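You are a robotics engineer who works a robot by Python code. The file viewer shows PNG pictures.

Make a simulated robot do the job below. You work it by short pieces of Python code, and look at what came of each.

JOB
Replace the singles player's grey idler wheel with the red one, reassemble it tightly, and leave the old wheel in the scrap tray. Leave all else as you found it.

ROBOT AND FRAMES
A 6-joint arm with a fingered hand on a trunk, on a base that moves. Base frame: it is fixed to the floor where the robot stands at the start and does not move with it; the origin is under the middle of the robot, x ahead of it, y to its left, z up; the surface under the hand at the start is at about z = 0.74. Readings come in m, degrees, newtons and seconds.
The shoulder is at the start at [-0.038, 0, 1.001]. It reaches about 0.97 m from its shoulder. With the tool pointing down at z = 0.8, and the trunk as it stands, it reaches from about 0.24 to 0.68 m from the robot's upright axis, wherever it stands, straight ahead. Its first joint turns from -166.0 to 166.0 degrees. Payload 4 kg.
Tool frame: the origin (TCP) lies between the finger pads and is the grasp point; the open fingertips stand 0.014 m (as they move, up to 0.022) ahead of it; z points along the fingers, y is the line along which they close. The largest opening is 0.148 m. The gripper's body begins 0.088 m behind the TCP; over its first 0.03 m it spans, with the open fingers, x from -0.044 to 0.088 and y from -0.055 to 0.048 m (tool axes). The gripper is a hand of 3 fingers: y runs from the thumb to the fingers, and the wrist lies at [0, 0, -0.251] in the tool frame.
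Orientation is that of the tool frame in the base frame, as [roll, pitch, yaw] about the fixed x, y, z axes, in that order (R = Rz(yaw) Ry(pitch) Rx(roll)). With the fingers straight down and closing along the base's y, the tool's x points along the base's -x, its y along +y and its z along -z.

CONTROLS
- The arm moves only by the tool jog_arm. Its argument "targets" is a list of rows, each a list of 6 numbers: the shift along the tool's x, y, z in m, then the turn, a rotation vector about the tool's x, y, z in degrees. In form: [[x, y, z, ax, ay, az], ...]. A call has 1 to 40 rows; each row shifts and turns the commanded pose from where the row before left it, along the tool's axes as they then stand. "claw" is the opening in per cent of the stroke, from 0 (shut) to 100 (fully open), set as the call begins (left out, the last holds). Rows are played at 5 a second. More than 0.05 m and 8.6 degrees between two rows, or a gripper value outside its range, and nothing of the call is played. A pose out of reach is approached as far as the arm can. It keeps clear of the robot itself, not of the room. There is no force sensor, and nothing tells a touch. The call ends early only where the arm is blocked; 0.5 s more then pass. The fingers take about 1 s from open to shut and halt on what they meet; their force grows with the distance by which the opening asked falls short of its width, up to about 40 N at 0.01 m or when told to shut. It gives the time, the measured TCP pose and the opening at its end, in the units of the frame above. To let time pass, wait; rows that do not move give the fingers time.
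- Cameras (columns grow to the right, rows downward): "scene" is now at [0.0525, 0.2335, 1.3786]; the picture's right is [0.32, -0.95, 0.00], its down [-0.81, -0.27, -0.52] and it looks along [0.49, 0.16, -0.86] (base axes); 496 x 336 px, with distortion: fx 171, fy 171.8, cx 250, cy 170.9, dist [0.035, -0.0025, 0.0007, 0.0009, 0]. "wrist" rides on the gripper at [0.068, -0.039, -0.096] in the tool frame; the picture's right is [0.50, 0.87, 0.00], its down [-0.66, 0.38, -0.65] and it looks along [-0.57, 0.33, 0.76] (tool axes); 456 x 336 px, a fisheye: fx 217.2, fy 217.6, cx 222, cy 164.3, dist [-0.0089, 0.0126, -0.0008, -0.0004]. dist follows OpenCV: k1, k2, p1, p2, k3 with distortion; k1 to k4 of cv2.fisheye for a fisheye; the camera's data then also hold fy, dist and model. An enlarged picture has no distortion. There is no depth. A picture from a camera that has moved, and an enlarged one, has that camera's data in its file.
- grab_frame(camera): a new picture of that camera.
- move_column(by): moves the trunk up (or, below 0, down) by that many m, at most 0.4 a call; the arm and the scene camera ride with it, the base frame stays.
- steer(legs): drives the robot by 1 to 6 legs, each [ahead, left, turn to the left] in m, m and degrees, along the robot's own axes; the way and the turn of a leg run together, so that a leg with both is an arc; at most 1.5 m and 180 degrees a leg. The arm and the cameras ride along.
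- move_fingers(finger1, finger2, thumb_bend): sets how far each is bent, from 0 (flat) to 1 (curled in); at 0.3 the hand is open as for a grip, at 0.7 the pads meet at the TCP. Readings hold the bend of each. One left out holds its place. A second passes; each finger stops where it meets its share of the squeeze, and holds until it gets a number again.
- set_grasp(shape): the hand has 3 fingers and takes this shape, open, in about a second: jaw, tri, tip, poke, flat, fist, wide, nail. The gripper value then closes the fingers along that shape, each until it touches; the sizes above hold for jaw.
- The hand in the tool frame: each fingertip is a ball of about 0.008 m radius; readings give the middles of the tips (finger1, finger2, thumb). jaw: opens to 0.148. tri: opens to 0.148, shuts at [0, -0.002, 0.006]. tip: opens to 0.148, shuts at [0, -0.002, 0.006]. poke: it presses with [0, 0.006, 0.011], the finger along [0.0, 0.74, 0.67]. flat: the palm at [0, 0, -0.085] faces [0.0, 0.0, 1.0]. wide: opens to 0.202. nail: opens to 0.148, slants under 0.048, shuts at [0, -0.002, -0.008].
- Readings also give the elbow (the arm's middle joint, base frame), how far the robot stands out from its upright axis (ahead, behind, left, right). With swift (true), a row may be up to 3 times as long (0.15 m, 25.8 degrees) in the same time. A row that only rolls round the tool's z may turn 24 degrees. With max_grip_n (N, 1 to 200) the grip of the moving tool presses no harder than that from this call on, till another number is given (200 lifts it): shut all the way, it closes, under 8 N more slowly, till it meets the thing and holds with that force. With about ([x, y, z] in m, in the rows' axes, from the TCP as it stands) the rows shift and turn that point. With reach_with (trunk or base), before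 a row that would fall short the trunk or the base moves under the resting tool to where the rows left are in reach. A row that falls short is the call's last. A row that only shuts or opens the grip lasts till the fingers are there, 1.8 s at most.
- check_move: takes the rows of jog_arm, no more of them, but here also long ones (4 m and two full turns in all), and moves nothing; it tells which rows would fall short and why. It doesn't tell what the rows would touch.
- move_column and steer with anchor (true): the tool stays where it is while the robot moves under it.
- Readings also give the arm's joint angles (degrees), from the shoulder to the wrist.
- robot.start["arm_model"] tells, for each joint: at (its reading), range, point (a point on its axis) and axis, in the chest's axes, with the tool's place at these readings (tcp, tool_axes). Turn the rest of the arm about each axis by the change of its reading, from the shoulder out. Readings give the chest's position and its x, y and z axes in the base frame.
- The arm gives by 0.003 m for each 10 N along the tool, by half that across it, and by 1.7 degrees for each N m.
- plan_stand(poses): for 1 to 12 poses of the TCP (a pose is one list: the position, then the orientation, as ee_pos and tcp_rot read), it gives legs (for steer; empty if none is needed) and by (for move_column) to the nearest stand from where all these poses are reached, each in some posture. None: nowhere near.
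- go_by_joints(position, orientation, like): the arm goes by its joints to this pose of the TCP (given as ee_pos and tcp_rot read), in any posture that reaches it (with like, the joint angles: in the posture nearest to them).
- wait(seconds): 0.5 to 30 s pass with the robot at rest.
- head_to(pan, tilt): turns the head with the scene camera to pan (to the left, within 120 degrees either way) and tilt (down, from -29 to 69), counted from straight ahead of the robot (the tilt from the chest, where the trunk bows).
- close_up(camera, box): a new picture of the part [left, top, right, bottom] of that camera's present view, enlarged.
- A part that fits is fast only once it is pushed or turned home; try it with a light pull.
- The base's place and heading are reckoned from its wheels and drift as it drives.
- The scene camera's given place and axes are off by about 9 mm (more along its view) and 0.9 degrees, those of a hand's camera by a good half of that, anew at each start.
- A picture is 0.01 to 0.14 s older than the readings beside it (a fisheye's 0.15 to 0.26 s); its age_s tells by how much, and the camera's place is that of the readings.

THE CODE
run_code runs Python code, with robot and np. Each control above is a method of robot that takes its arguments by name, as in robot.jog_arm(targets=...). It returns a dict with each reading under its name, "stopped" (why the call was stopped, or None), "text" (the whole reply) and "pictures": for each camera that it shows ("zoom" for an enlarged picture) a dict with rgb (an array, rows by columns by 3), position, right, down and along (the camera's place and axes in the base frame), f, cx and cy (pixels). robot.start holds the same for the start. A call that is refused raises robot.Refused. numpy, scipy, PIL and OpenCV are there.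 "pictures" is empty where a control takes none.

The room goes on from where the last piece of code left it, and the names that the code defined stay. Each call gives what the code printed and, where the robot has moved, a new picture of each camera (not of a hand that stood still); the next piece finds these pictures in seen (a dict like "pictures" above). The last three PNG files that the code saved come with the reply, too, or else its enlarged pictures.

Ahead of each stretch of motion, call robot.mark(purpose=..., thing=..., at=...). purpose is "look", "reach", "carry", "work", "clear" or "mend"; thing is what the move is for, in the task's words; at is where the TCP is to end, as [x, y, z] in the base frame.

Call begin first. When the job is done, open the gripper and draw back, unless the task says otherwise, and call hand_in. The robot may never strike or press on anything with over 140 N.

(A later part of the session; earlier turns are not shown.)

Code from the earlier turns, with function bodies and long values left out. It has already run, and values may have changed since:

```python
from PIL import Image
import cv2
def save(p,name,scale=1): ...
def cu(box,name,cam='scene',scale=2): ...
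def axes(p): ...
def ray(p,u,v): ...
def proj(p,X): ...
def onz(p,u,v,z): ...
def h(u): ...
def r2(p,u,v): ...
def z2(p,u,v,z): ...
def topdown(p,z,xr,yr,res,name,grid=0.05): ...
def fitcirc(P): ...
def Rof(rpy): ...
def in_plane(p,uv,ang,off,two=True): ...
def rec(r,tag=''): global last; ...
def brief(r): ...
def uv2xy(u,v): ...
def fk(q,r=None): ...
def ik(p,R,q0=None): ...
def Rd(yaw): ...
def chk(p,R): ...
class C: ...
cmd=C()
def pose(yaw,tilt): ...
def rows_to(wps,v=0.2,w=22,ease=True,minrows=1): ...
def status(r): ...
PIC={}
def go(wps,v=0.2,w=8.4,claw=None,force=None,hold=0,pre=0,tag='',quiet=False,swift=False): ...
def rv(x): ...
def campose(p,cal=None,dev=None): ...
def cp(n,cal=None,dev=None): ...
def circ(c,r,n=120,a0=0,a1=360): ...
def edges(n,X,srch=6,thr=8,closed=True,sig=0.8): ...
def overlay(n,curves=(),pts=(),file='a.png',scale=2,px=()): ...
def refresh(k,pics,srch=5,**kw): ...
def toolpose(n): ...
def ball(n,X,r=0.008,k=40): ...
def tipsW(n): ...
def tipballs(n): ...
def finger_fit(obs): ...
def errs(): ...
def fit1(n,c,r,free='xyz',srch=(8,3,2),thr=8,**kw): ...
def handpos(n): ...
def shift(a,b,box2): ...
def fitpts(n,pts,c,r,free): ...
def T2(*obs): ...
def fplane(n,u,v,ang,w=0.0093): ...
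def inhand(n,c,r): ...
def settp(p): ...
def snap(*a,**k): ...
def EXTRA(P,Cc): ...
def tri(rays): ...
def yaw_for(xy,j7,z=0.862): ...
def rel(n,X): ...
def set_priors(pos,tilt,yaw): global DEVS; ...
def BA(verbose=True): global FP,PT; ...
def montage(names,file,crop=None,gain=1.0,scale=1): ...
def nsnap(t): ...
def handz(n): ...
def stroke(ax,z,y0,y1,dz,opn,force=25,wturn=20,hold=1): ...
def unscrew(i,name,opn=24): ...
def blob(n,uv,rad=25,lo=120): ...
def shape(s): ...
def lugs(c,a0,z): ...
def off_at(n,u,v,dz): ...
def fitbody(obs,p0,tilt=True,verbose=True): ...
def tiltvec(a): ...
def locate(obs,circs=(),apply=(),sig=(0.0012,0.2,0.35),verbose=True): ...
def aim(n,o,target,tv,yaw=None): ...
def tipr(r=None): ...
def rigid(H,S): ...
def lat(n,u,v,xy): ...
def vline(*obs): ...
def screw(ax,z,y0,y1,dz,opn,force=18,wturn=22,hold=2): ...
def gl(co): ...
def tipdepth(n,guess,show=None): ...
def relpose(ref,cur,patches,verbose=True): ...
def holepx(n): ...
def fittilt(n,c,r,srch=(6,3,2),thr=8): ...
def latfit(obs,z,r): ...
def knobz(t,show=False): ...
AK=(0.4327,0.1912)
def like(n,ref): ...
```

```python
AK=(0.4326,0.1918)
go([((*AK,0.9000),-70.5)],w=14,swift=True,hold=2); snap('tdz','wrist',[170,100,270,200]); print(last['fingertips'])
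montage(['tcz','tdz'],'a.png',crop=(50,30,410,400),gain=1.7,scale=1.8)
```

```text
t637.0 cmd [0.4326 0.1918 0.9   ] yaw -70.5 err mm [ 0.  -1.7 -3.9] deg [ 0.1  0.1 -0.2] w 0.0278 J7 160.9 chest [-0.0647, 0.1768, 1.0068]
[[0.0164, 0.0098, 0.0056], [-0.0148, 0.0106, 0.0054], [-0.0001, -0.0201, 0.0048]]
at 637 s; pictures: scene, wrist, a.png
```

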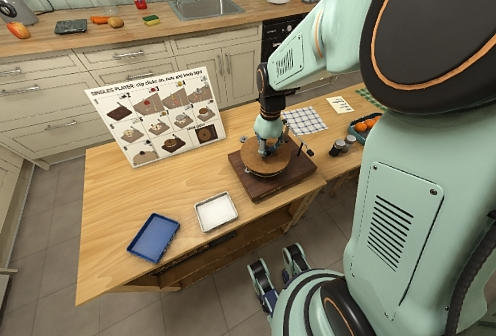

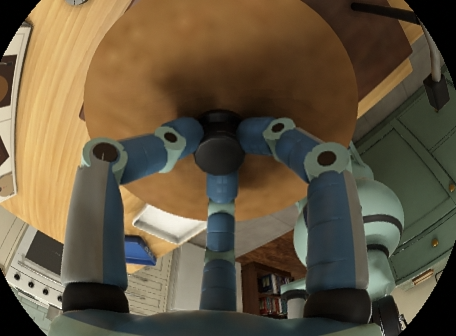

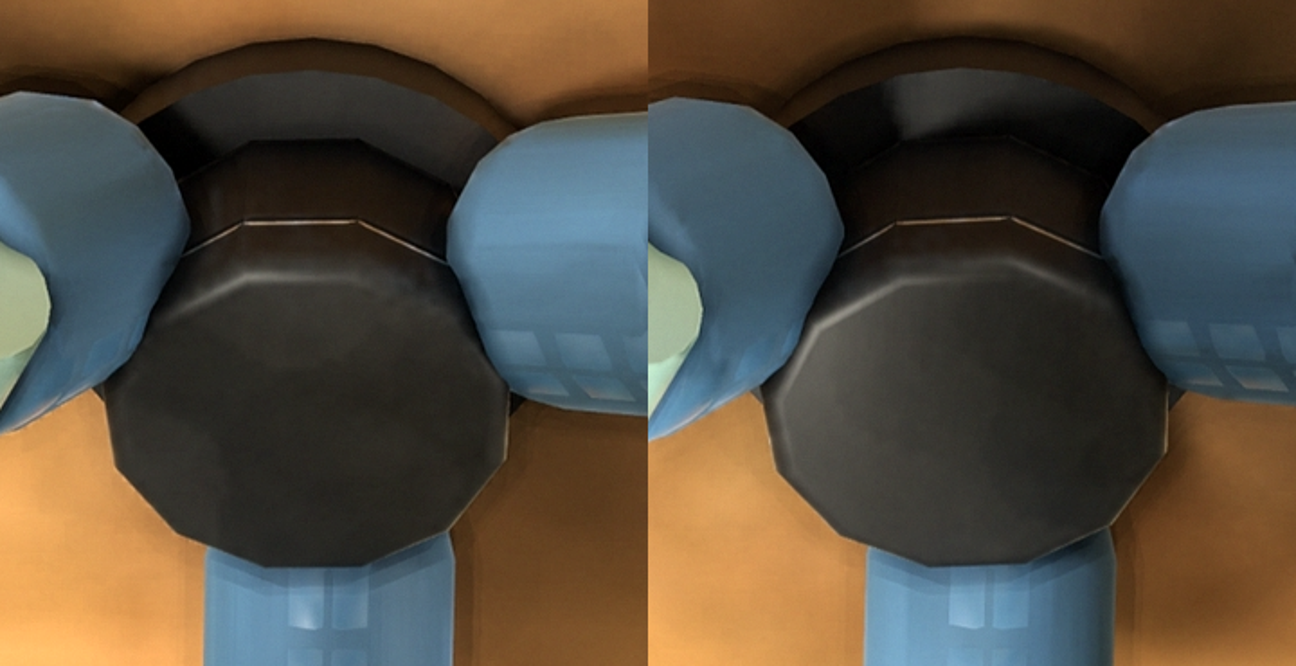

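```python
screw(AK,0.9005,112.5,37.5,-0.0006,29,force=28,wturn=14); snap('tez','wrist',[170,100,270,200]); print(last['fingertips'])
go([((*AK,0.8998),17.5)],w=7,swift=True,hold=2); snap('tfz','wrist',[170,100,270,200]); print(last['fingertips']); snap('tfp','scene',[222,125,322,205])
montage(['tez','tfz'],'a.png',crop=(50,30,410,400),gain=1.7,scale=2.0)
print('player',shift('p8s','tfp',[300,520,600,640]),shift('p8s','tfp',[130,230,220,420]),'table',shift('p8s','tfp',[0,20,120,160]))
```

```text
grip [0.4354, 0.1916, 0.896] [0.0204 0.0193 0.0187]
t643.7 cmd [0.4326 0.1918 0.8999] yaw 37.5 err mm [ 2.9 -2.1 -4.1] deg [-0.5 -0.3  0. ] w 0.024 J7 53.4 chest [-0.0647, 0.1768, 1.0069]
[[0.0171, 0.0111, 0.0064], [-0.0177, 0.0105, 0.0057], [0.0001, -0.0187, 0.0053]]
t645.3 cmd [0.4326 0.1918 0.8998] yaw 17.5 err mm [ 2.6 -2.5 -4. ] deg [-0.6 -0.1  0.1] w 0.024 J7 73.5 chest [-0.0647, 0.1768, 1.0068]
[[0.0181, 0.0092, 0.0061], [-0.0165, 0.0115, 0.006], [0.0001, -0.0187, 0.0053]]
player (array([0.16, 0.09], dtype=float32), 0.999) (array([0.24, 0.18], dtype=float32), 0.998) table (array([ 0.04, -0.02], dtype=float32), 1.0)
at 645 s; pictures: scene, wrist, a.png
```

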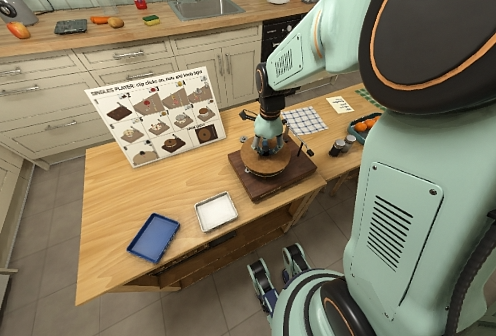

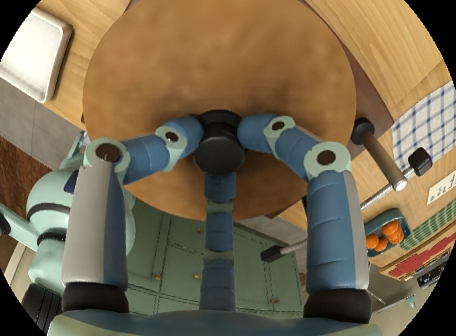

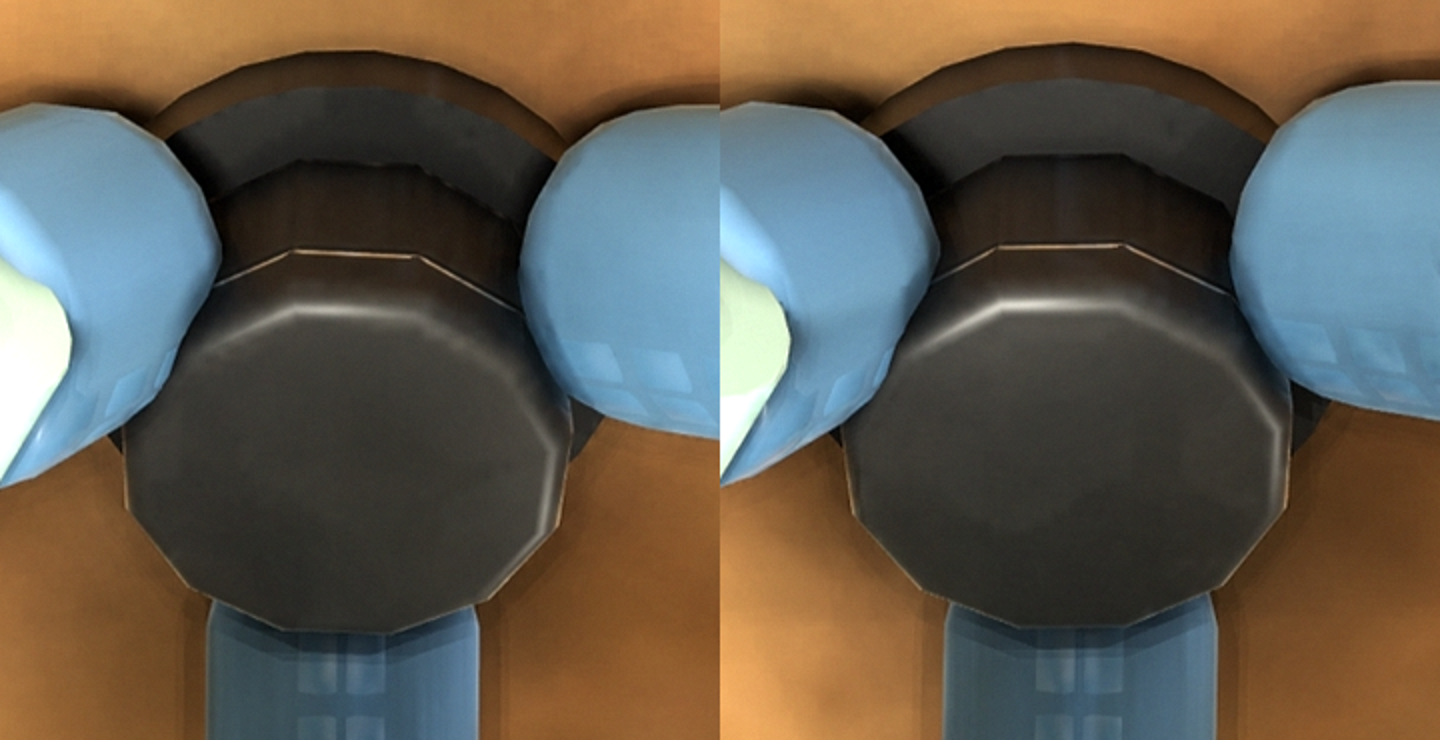

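```python
print(cmd.p,cmd.yaw,last['time'],last['gripper_width'])
go([((*AK,0.8998),-2.5)],w=7,swift=True,hold=2); snap('tgz','wrist',[170,100,270,200]); print(last['fingertips']); snap('tgp','scene',[222,125,322,205])
montage(['tfz','tgz'],'a.png',crop=(50,30,410,400),gain=1.7,scale=2.0)
print('player',shift('p8s','tgp',[300,520,600,640]),shift('p8s','tgp',[130,230,220,420]),'table',shift('p8s','tgp',[0,20,120,160]))
```

```text
[0.4326 0.1918 0.8998] 17.5 645.3 0.024
t646.4 cmd [0.4326 0.1918 0.8998] yaw -2.5 err mm [ 0.9 -0.7 -4.4] deg [-0.6  0.   0. ] w 0.024 J7 93.4 chest [-0.0651, 0.1767, 1.0068]
[[0.0201, 0.0083, 0.0059], [-0.0159, 0.0129, 0.0053], [0.0001, -0.0187, 0.0053]]
player (array([-0.11, -0.1 ], dtype=float32), 0.999) (array([-0.02,  0.05], dtype=float32), 0.997) table (array([-0.09,  0.02], dtype=float32), 1.0)
at 646 s; pictures: scene, wrist, a.png
```

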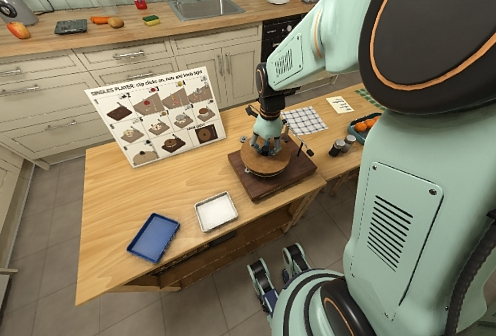

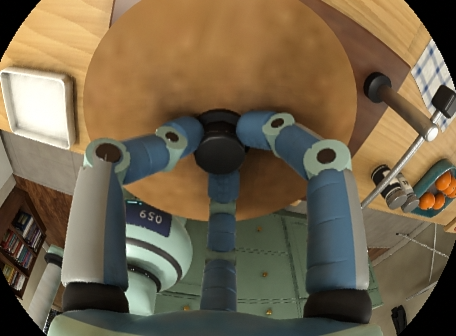

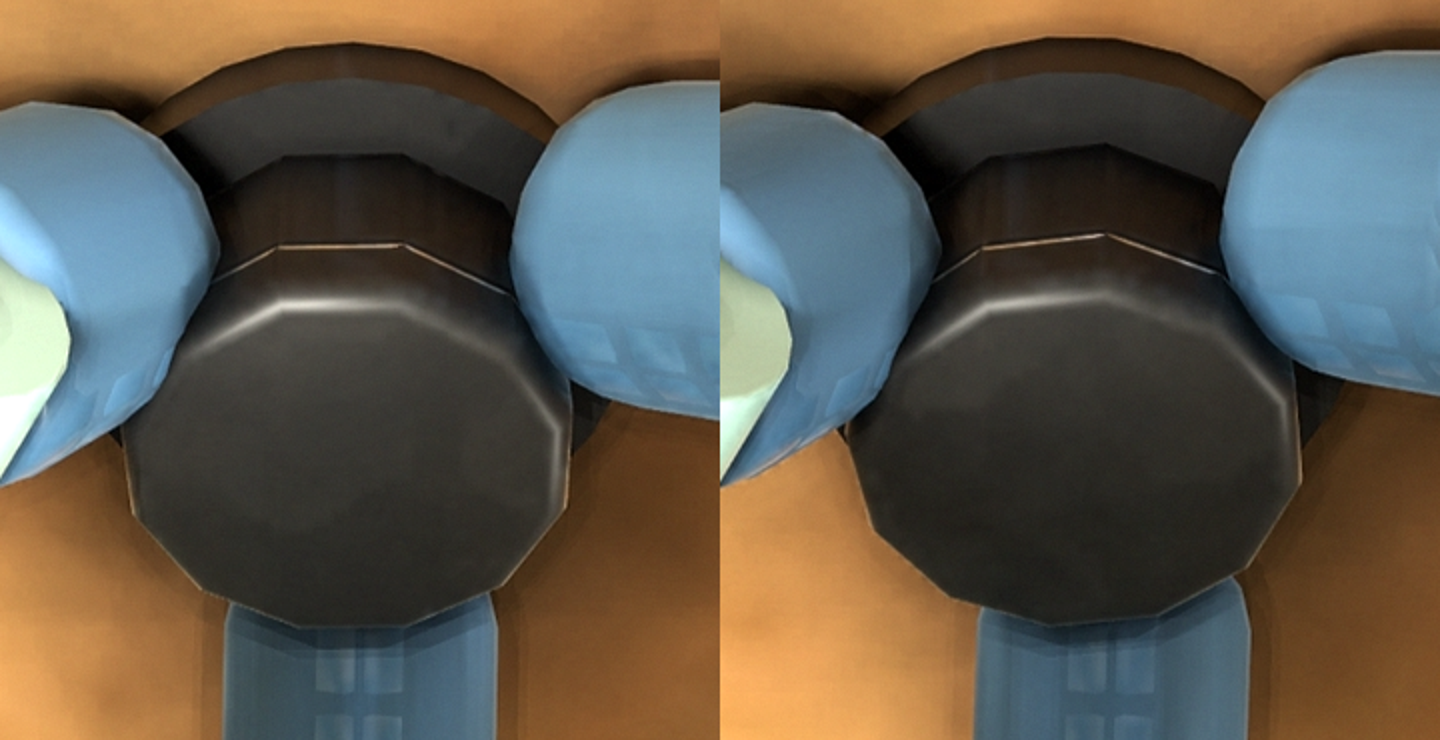

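```python
go([((*AK,0.8998),-20.5)],w=6,swift=True,hold=2); snap('thz','wrist',[170,100,270,200]); print(last['fingertips']); snap('thp','scene',[222,125,322,205])
montage(['tgz','thz'],'a.png',crop=(50,30,410,400),gain=1.7,scale=2.0)
print('player',shift('p8s','thp',[300,520,600,640]),shift('p8s','thp',[130,230,220,420]),'table',shift('p8s','thp',[0,20,120,160]))
```

```text
t647.5 cmd [0.4326 0.1918 0.8998] yaw -20.5 err mm [-0.5 -1.8 -3.4] deg [-0.5 -0.1 -0.2] w 0.0239 J7 111.5 chest [-0.0652, 0.177, 1.0068]
[[0.0226, 0.004, 0.0057], [-0.012, 0.0157, 0.0051], [0.0001, -0.0187, 0.0053]]
player (array([ 0.25, -0.22], dtype=float32), 0.999) (array([ 0.34, -0.07], dtype=float32), 0.997) table (array([ 0.2 , -0.11], dtype=float32), 0.999)
at 648 s; pictures: scene, wrist, a.png
```

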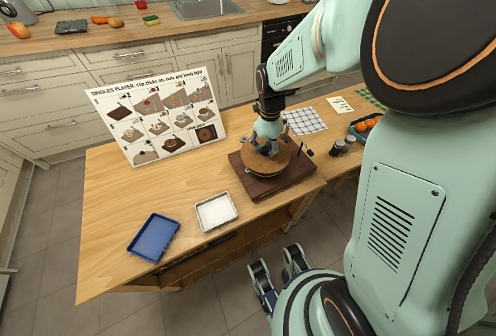

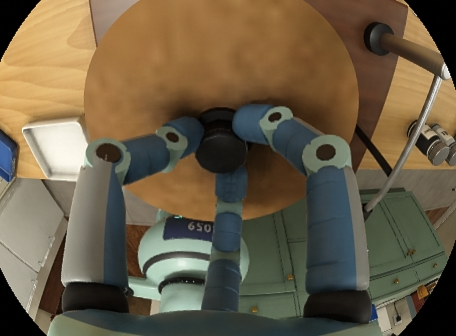

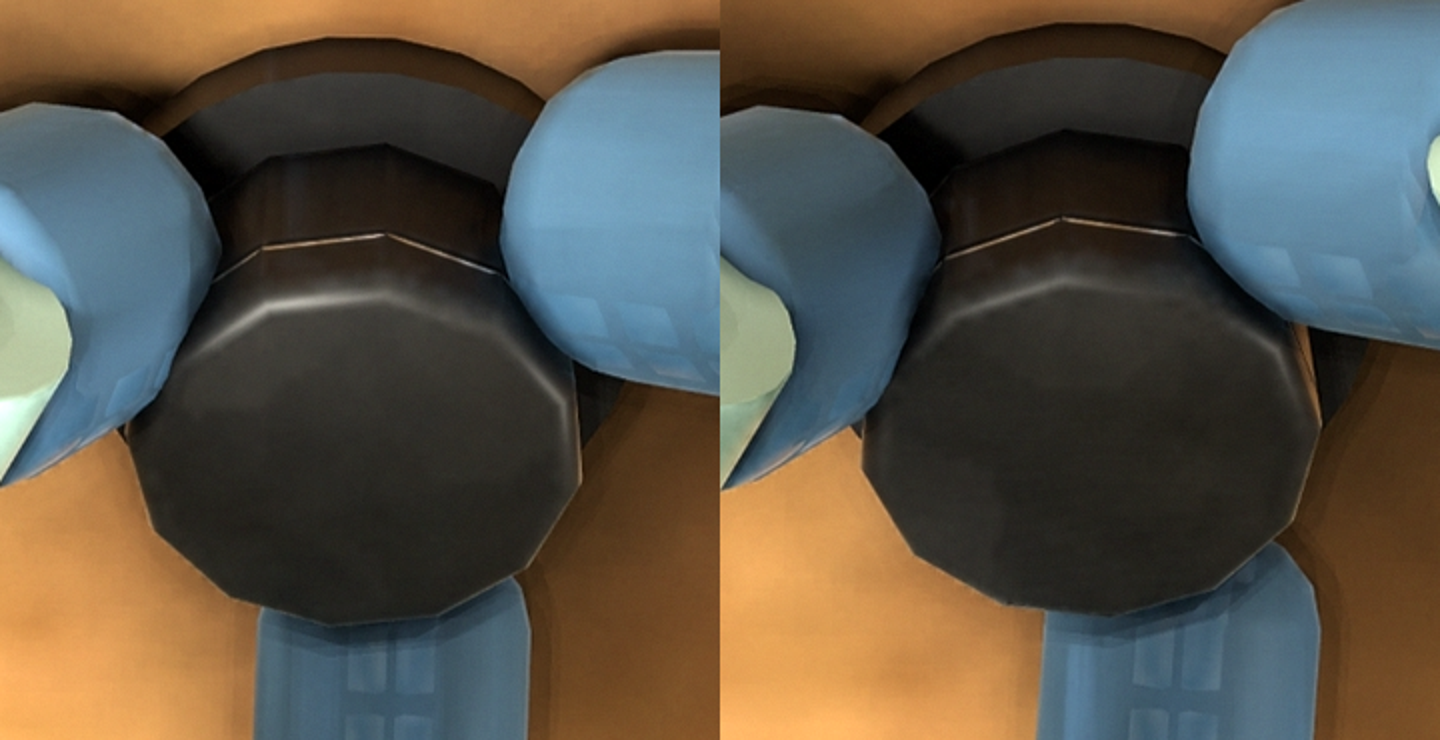

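```python
robot.mark(purpose='clear',thing='knob',at=[*AK,0.935])
go([((*AK,0.935),-20.5)],v=0.09,claw=29,force=9,pre=3,hold=1,quiet=False)
snap('u0k','scene',[254,140,278,164]); snap('u0w','scene',[233,129,255,151],'u0w.png'); snap('u0t','scene',[118,205,190,270],'u0t.png')
Image.fromarray(np.clip(np.hstack([like('s7k','u0k')[:,100:400],PIC['u0k']['rgb'][:,100:400]])*1.5,0,255).astype(np.uint8)).resize((1200,662),Image.BICUBIC).save('a.png')
```

```text
t649.9 cmd [0.4326 0.1918 0.935 ] yaw -20.5 err mm [ 1.7 -3.1 -4. ] deg [-0.1 -0.2 -0.4] w 0.0439 J7 110.9 chest [-0.0649, 0.1769, 1.0068]
at 650 s; pictures: scene, wrist, u0w.png, u0t.png, a.png
```

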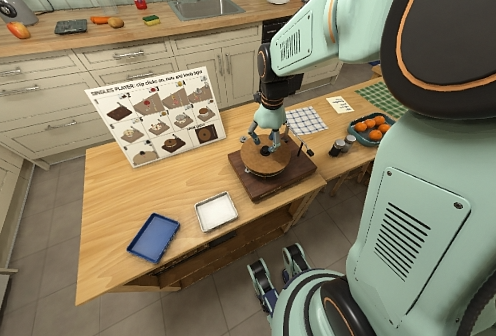

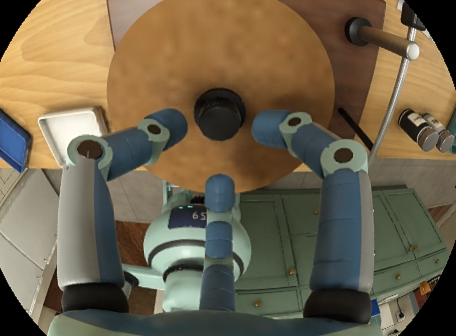

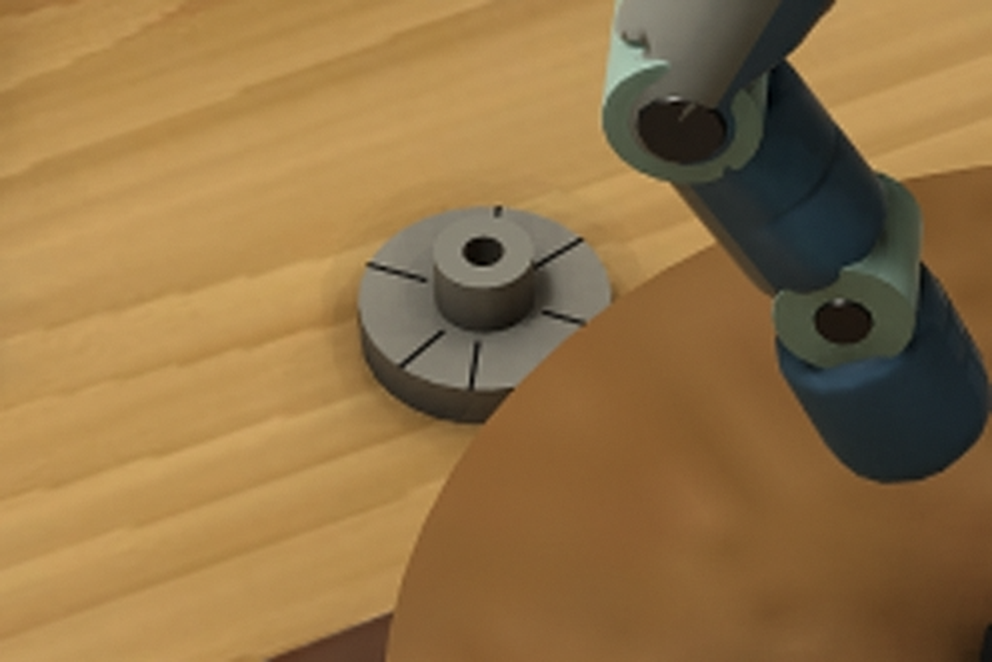

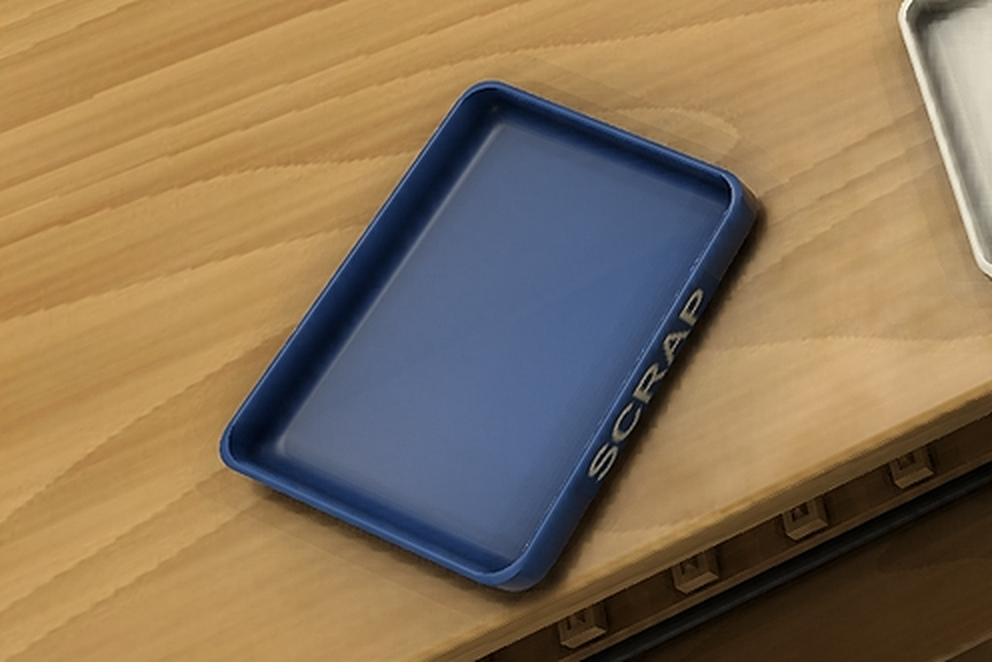

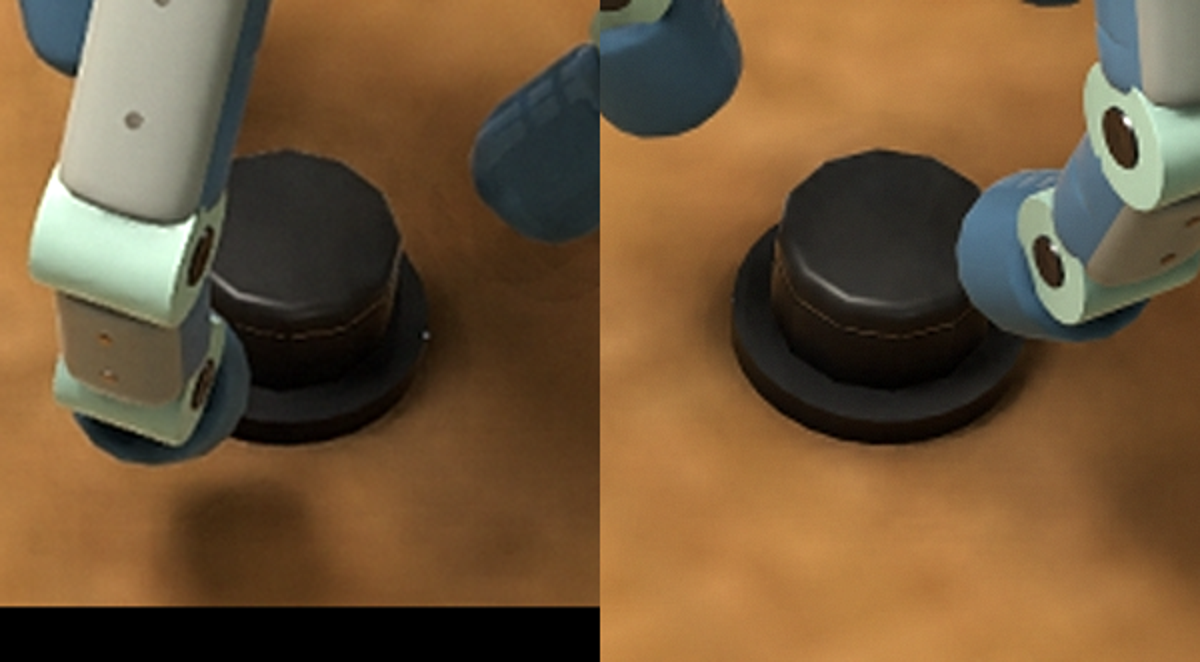

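```python
q=cp('u0w'); print('hub',z2(q,483,251,0.7795),'disc',fitpts('u0w',[(359,300),(372,260),(410,226),(470,207),(540,214),(590,245),(611,290),(380,350),(430,381),(490,391)],[0.627,0.226,0.7705],0.0205,'xyr')[0])
q=cp('u0t'); Cn=np.array([z2(q,*a,0.785) for a in [(480,72),(748,183),(515,592),(210,460)]]); print(Cn.round(4),Cn.mean(0))
robot.mark(purpose='reach',thing='old grey wheel',at=[0.627,0.226,0.783])
go([((0.56,0.215,0.935),-22),((0.6252,0.2275,0.885),-27),((0.6252,0.2275,0.818),-27),((0.6252,0.2275,0.806),-27)],v=[0.2,0.17,0.12,0.035],claw=16,hold=3)
snap('u1z','wrist',[170,85,270,185],'u1z.png')
```

```text
hub [0.6271 0.2272 0.7795] disc [0.6259 0.2274 0.7705 0.0204]
[[0.3541 0.6297 0.785 ]
 [0.2893 0.5426 0.785 ]
 [0.1836 0.6151 0.785 ]
 [0.2467 0.7056 0.785 ]] [0.2684 0.6233 0.785 ]
t653.0 cmd [0.6252 0.2275 0.806 ] yaw -27.0 err mm [ 2.5 -3.  -4.8] deg [-0.1  0.2 -0.2] w 0.0228 J7 121.0 chest [-0.0649, 0.1769, 1.0068]
at 653 s; pictures: scene, wrist, u1z.png
```

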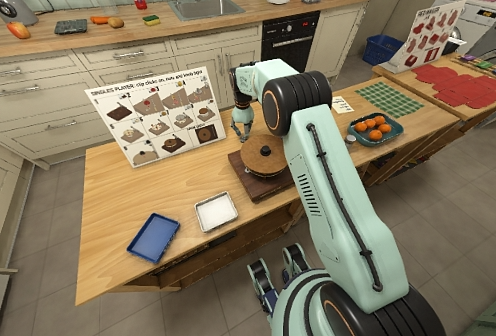

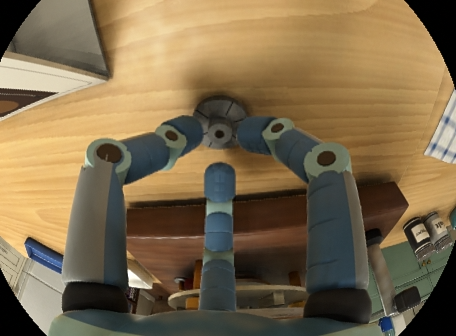

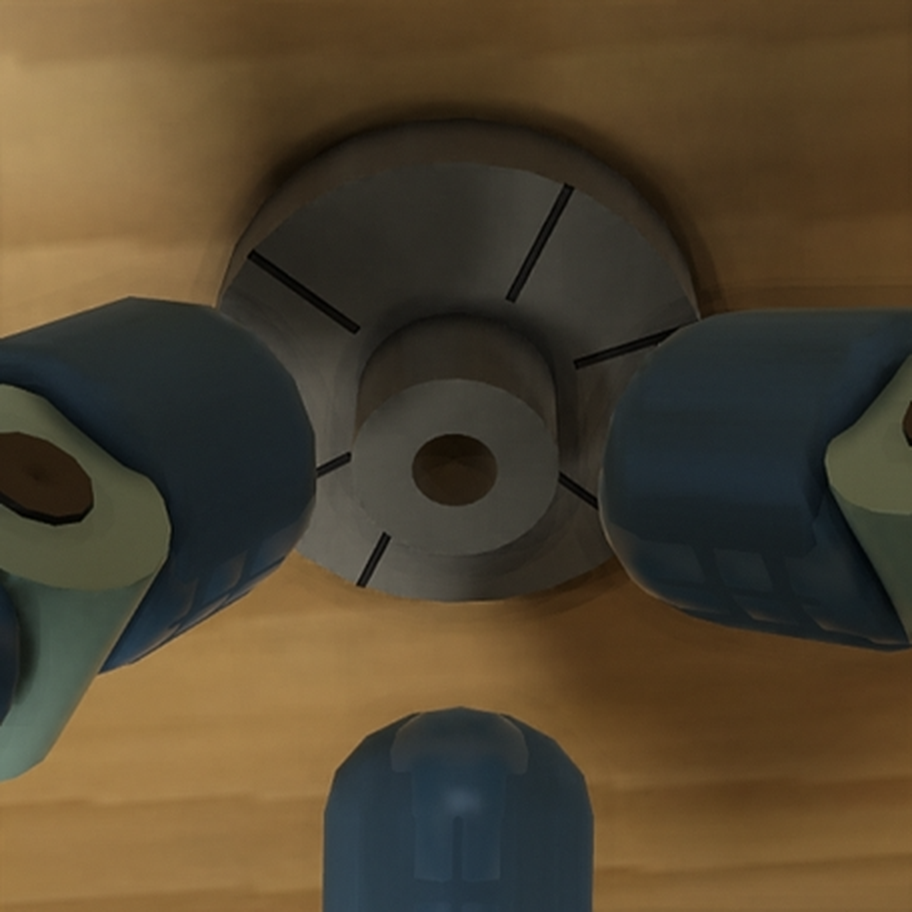

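```python
p=toolpose('u1z')[0]
dsc=[(222,305),(250,252),(310,200),(380,171),(460,162),(570,184),(640,232),(690,300),(697,322),(610,557),(540,592),(460,602),(360,586),(300,552)]
x,res=fitpts('u1z',dsc,[p[0],p[1],0.770],0.0205,'xyz'); print(p,x,((x[:3]-p)*1e3).round(1),np.abs(res).max())
hb=[(352,465),(365,420),(405,388),(456,379),(508,389),(546,422),(559,465),(545,512),(505,545),(456,555),(405,545),(366,512)]
print(fitpts('u1z',hb,[p[0],p[1],x[2]+0.0095],0.0082,'xyr')[0])
dz=(p[2]-x[2])-0.0125; d=np.clip(x[:2]-p[:2],-0.003,0.003); print(dz,d)
assert 0.014<dz<0.022
tgt=cmd.p+np.r_[d,-dz]
go([(tgt+[0,0,0.007],-27),(tgt,-27)],v=[0.04,0.02],hold=3)
snap('u2z','wrist',[170,100,270,200],'u2z.png')
```

```text
[0.6274 0.225  0.8005] [0.6261 0.2252 0.7689 0.0205] [ -1.3   0.2 -31.6] 0.2
[0.6257 0.2252 0.7784 0.0081]
0.019077774303507277 [-0.0013  0.0002]
t654.5 cmd [0.6239 0.2277 0.7869] yaw -27.0 err mm [ 1.8 -2.  -3.8] deg [-0.1  0.2 -0.2] w 0.0228 J7 121.1 chest [-0.0648, 0.1769, 1.0068]
at 655 s; pictures: scene, wrist, u2z.png
```

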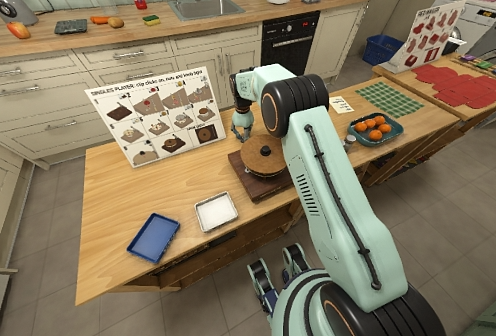

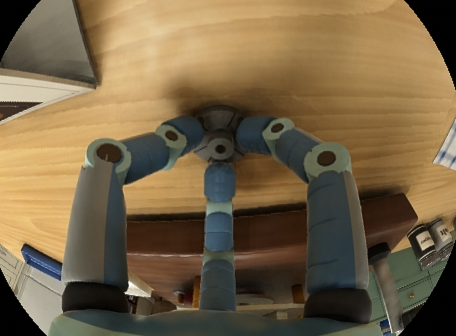

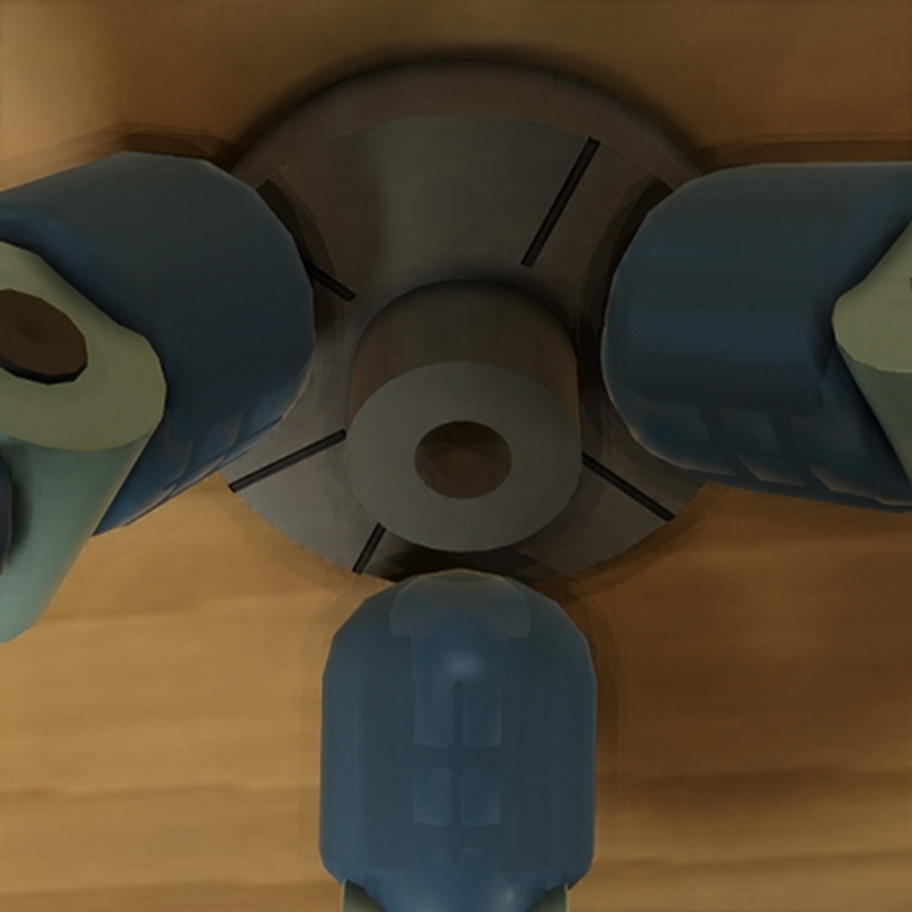

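```python
go([],claw=0,force=9,hold=3)
rr=np.linalg.norm(np.array(last['fingertips'])[:,:2],axis=1); print(rr,last['fingertips'])
assert rr.min()>0.011 and rr.max()<0.016
robot.mark(purpose='carry',thing='old grey wheel to the scrap tray',at=[0.269,0.624,0.786])
go([((0.6239,0.2277,0.797),-27),((0.622,0.232,0.835),-25)],v=[0.03,0.08],hold=1)
snap('u3z','wrist',[170,100,270,200],'u3z.png',1); print(last['fingertips'])
```

```text
t655.7 cmd [0.6239 0.2277 0.7869] yaw -27.0 err mm [ 1.8 -2.  -3.9] deg [-0.1  0.2 -0.2] w 0.0131 J7 121.1 chest [-0.0649, 0.1769, 1.0068]
[0.0144 0.0125 0.0109] [[0.013, 0.0062, 0.0042], [-0.0111, 0.0057, 0.0046], [0.0001, -0.0109, 0.0046]]
Traceback (most recent call last):
  File "code213", line 3, in <module>
    assert rr.min()>0.011 and rr.max()<0.016
           ^^^^^^^^^^^^^^^^^^^^^^^^^^^^^^^^^
AssertionError
at 656 s; pictures: scene, wrist
```

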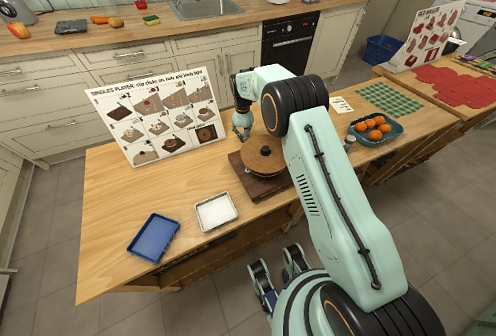

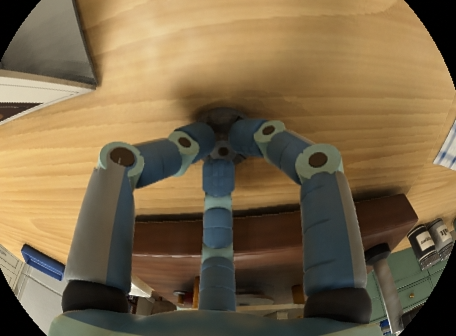

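```python
snap('u3z','wrist',[175,105,265,195])
print([(k,PIC[k]['ee'][0]) for k in ('f3z','f4z','g3z','h0z') if k in PIC])
montage(['u3z','g3z'],'a.png',gain=1.6,scale=1.7)
```

```text
[('f3z', array([0.6275, 0.2247, 0.7831])), ('f4z', array([0.6275, 0.2246, 0.7829])), ('g3z', array([0.6138, 0.3072, 0.8207])), ('h0z', array([0.4258, 0.2396, 0.8657]))]
at 656 s; pictures: a.png
```

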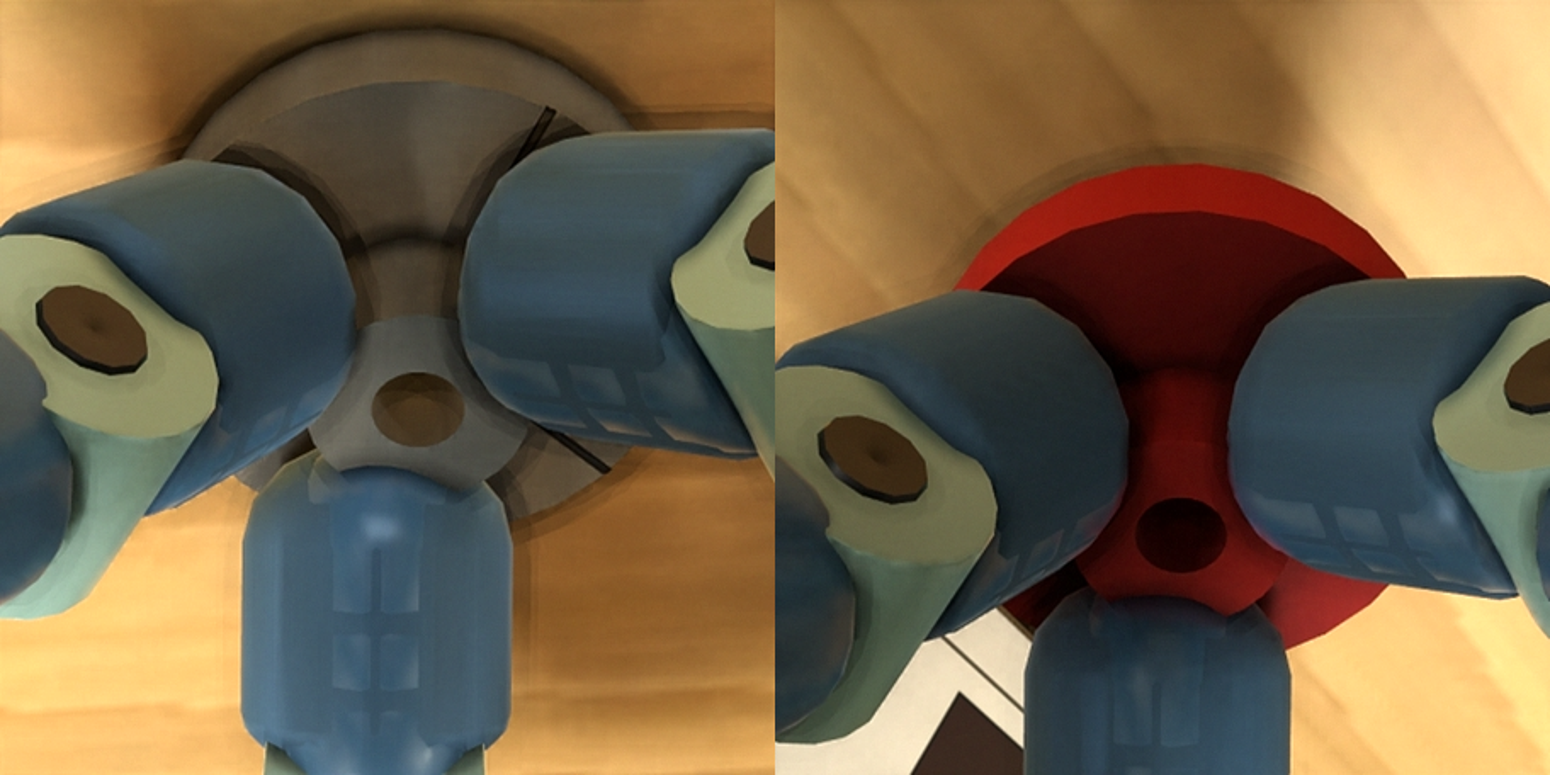

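```python
robot.mark(purpose='carry',thing='old grey wheel to the scrap tray',at=[0.269,0.624,0.786])
go([((0.6239,0.2277,0.796),-27),((0.6225,0.2295,0.825),-27)],v=[0.03,0.07],hold=2)
snap('u4z','wrist',[175,105,265,195]); print(last['fingertips'])
sh,cc=shift('u3z','u4z',[300,40,680,560]); print(sh,cc)
montage(['u3z','u4z'],'a.png',gain=1.6,scale=1.3)
```

```text
t657.2 cmd [0.6225 0.2295 0.825 ] yaw -27.0 err mm [ 1.  -1.7 -4.6] deg [-0.1  0.2 -0.2] w 0.0128 J7 121.2 chest [-0.0649, 0.1768, 1.0068]
[[0.013, 0.0062, 0.0042], [-0.0111, 0.0057, 0.0046], [0.0001, -0.0109, 0.0046]]
[0.41 2.55] 0.486
at 657 s; pictures: scene, wrist, a.png
```

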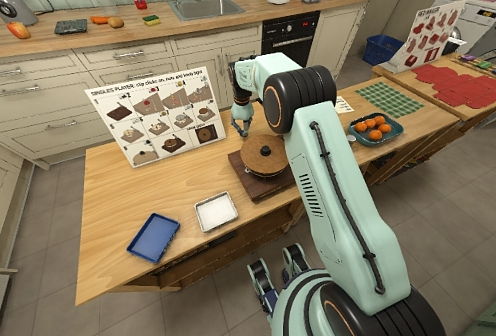

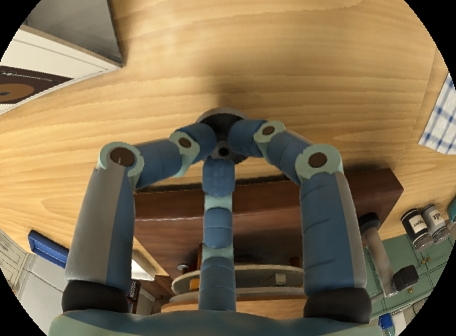

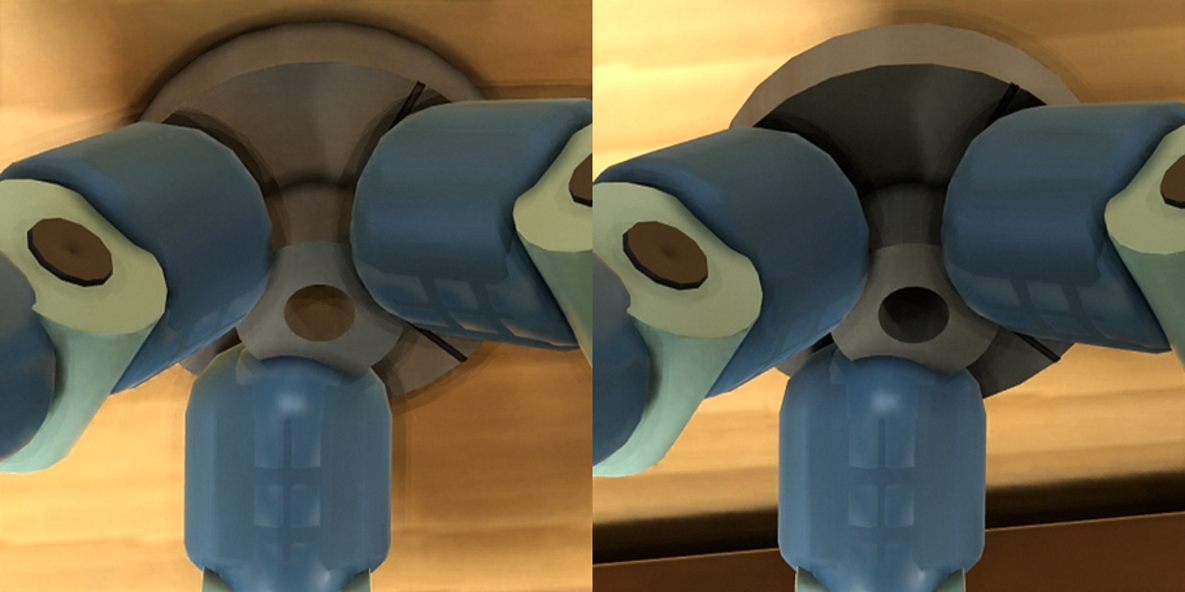

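```python
go([((0.617,0.238,0.872),-27),((0.50,0.385,0.872),-5),((0.30,0.595,0.845),36),((0.2675,0.6255,0.828),40),((0.2675,0.6255,0.801),40)],v=[0.1,0.16,0.17,0.1,0.045],hold=3)
snap('u5','wrist',[120,30,320,230],'u5.png'); snap('u5s','scene',[118,205,190,270],'u5s.png'); print(last['fingertips'])
```

```text
t662.7 cmd [0.2675 0.6255 0.801 ] yaw 40.0 err mm [ 2.6 -1.1 -2.7] deg [-0.1  0.2 -0.1] w 0.0122 J7 114.7 chest [-0.0649, 0.1769, 1.0068]
[[0.013, 0.0084, 0.0046], [-0.0109, 0.0077, 0.0054], [0.0001, -0.0109, 0.0046]]
at 663 s; pictures: scene, wrist, u5.png, u5s.png
```

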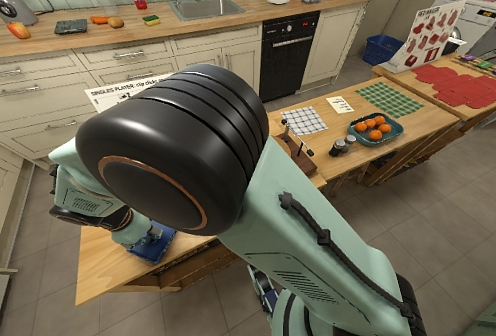

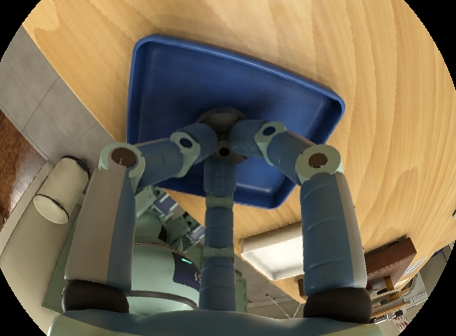

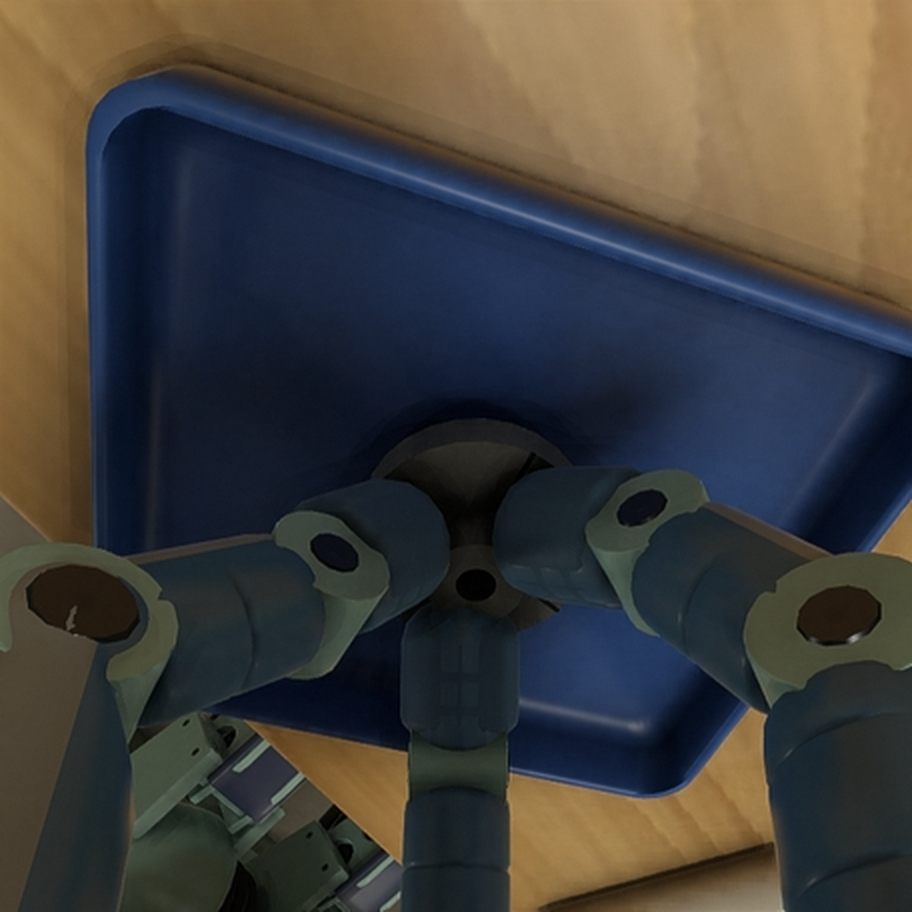

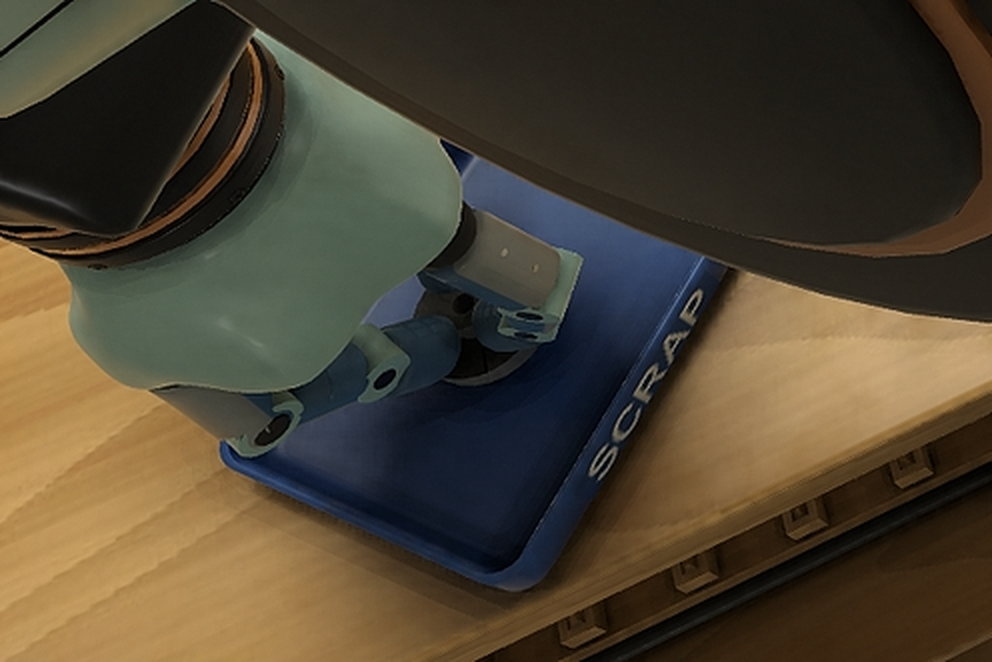

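```python
go([((0.2675,0.6255,0.7888),40)],v=0.016,hold=2)
snap('u6z','wrist',[175,105,265,195])
robot.mark(purpose='clear',thing='old grey wheel',at=[0.33,0.60,0.96])
go([((0.2675,0.6255,0.84),40)],v=0.08,claw=19,pre=4,quiet=True)
snap('u7z','wrist',[150,50,290,190])
go([((0.29,0.62,0.92),45),((0.33,0.60,0.96),55)],v=0.15,claw=100,hold=3)
snap('u8f','wrist',None,'u8f.png')
montage(['u6z','u7z'],'a.png',gain=1.6,scale=1.5)
```

```text
t664.0 cmd [0.2675 0.6255 0.7888] yaw 40.0 err mm [ 3.4 -0.4 -3.7] deg [-0.1  0.2 -0.1] w 0.0127 J7 114.8 chest [-0.0649, 0.1768, 1.0068]
t668.4 cmd [0.33 0.6  0.96] yaw 55.0 err mm [ 2.7 -1.5 -3.2] deg [-0.1 -0.2 -0. ] w 0.1478 J7 90.2 chest [-0.0649, 0.1768, 1.0068]
at 668 s; pictures: scene, wrist, u8f.png, a.png
```

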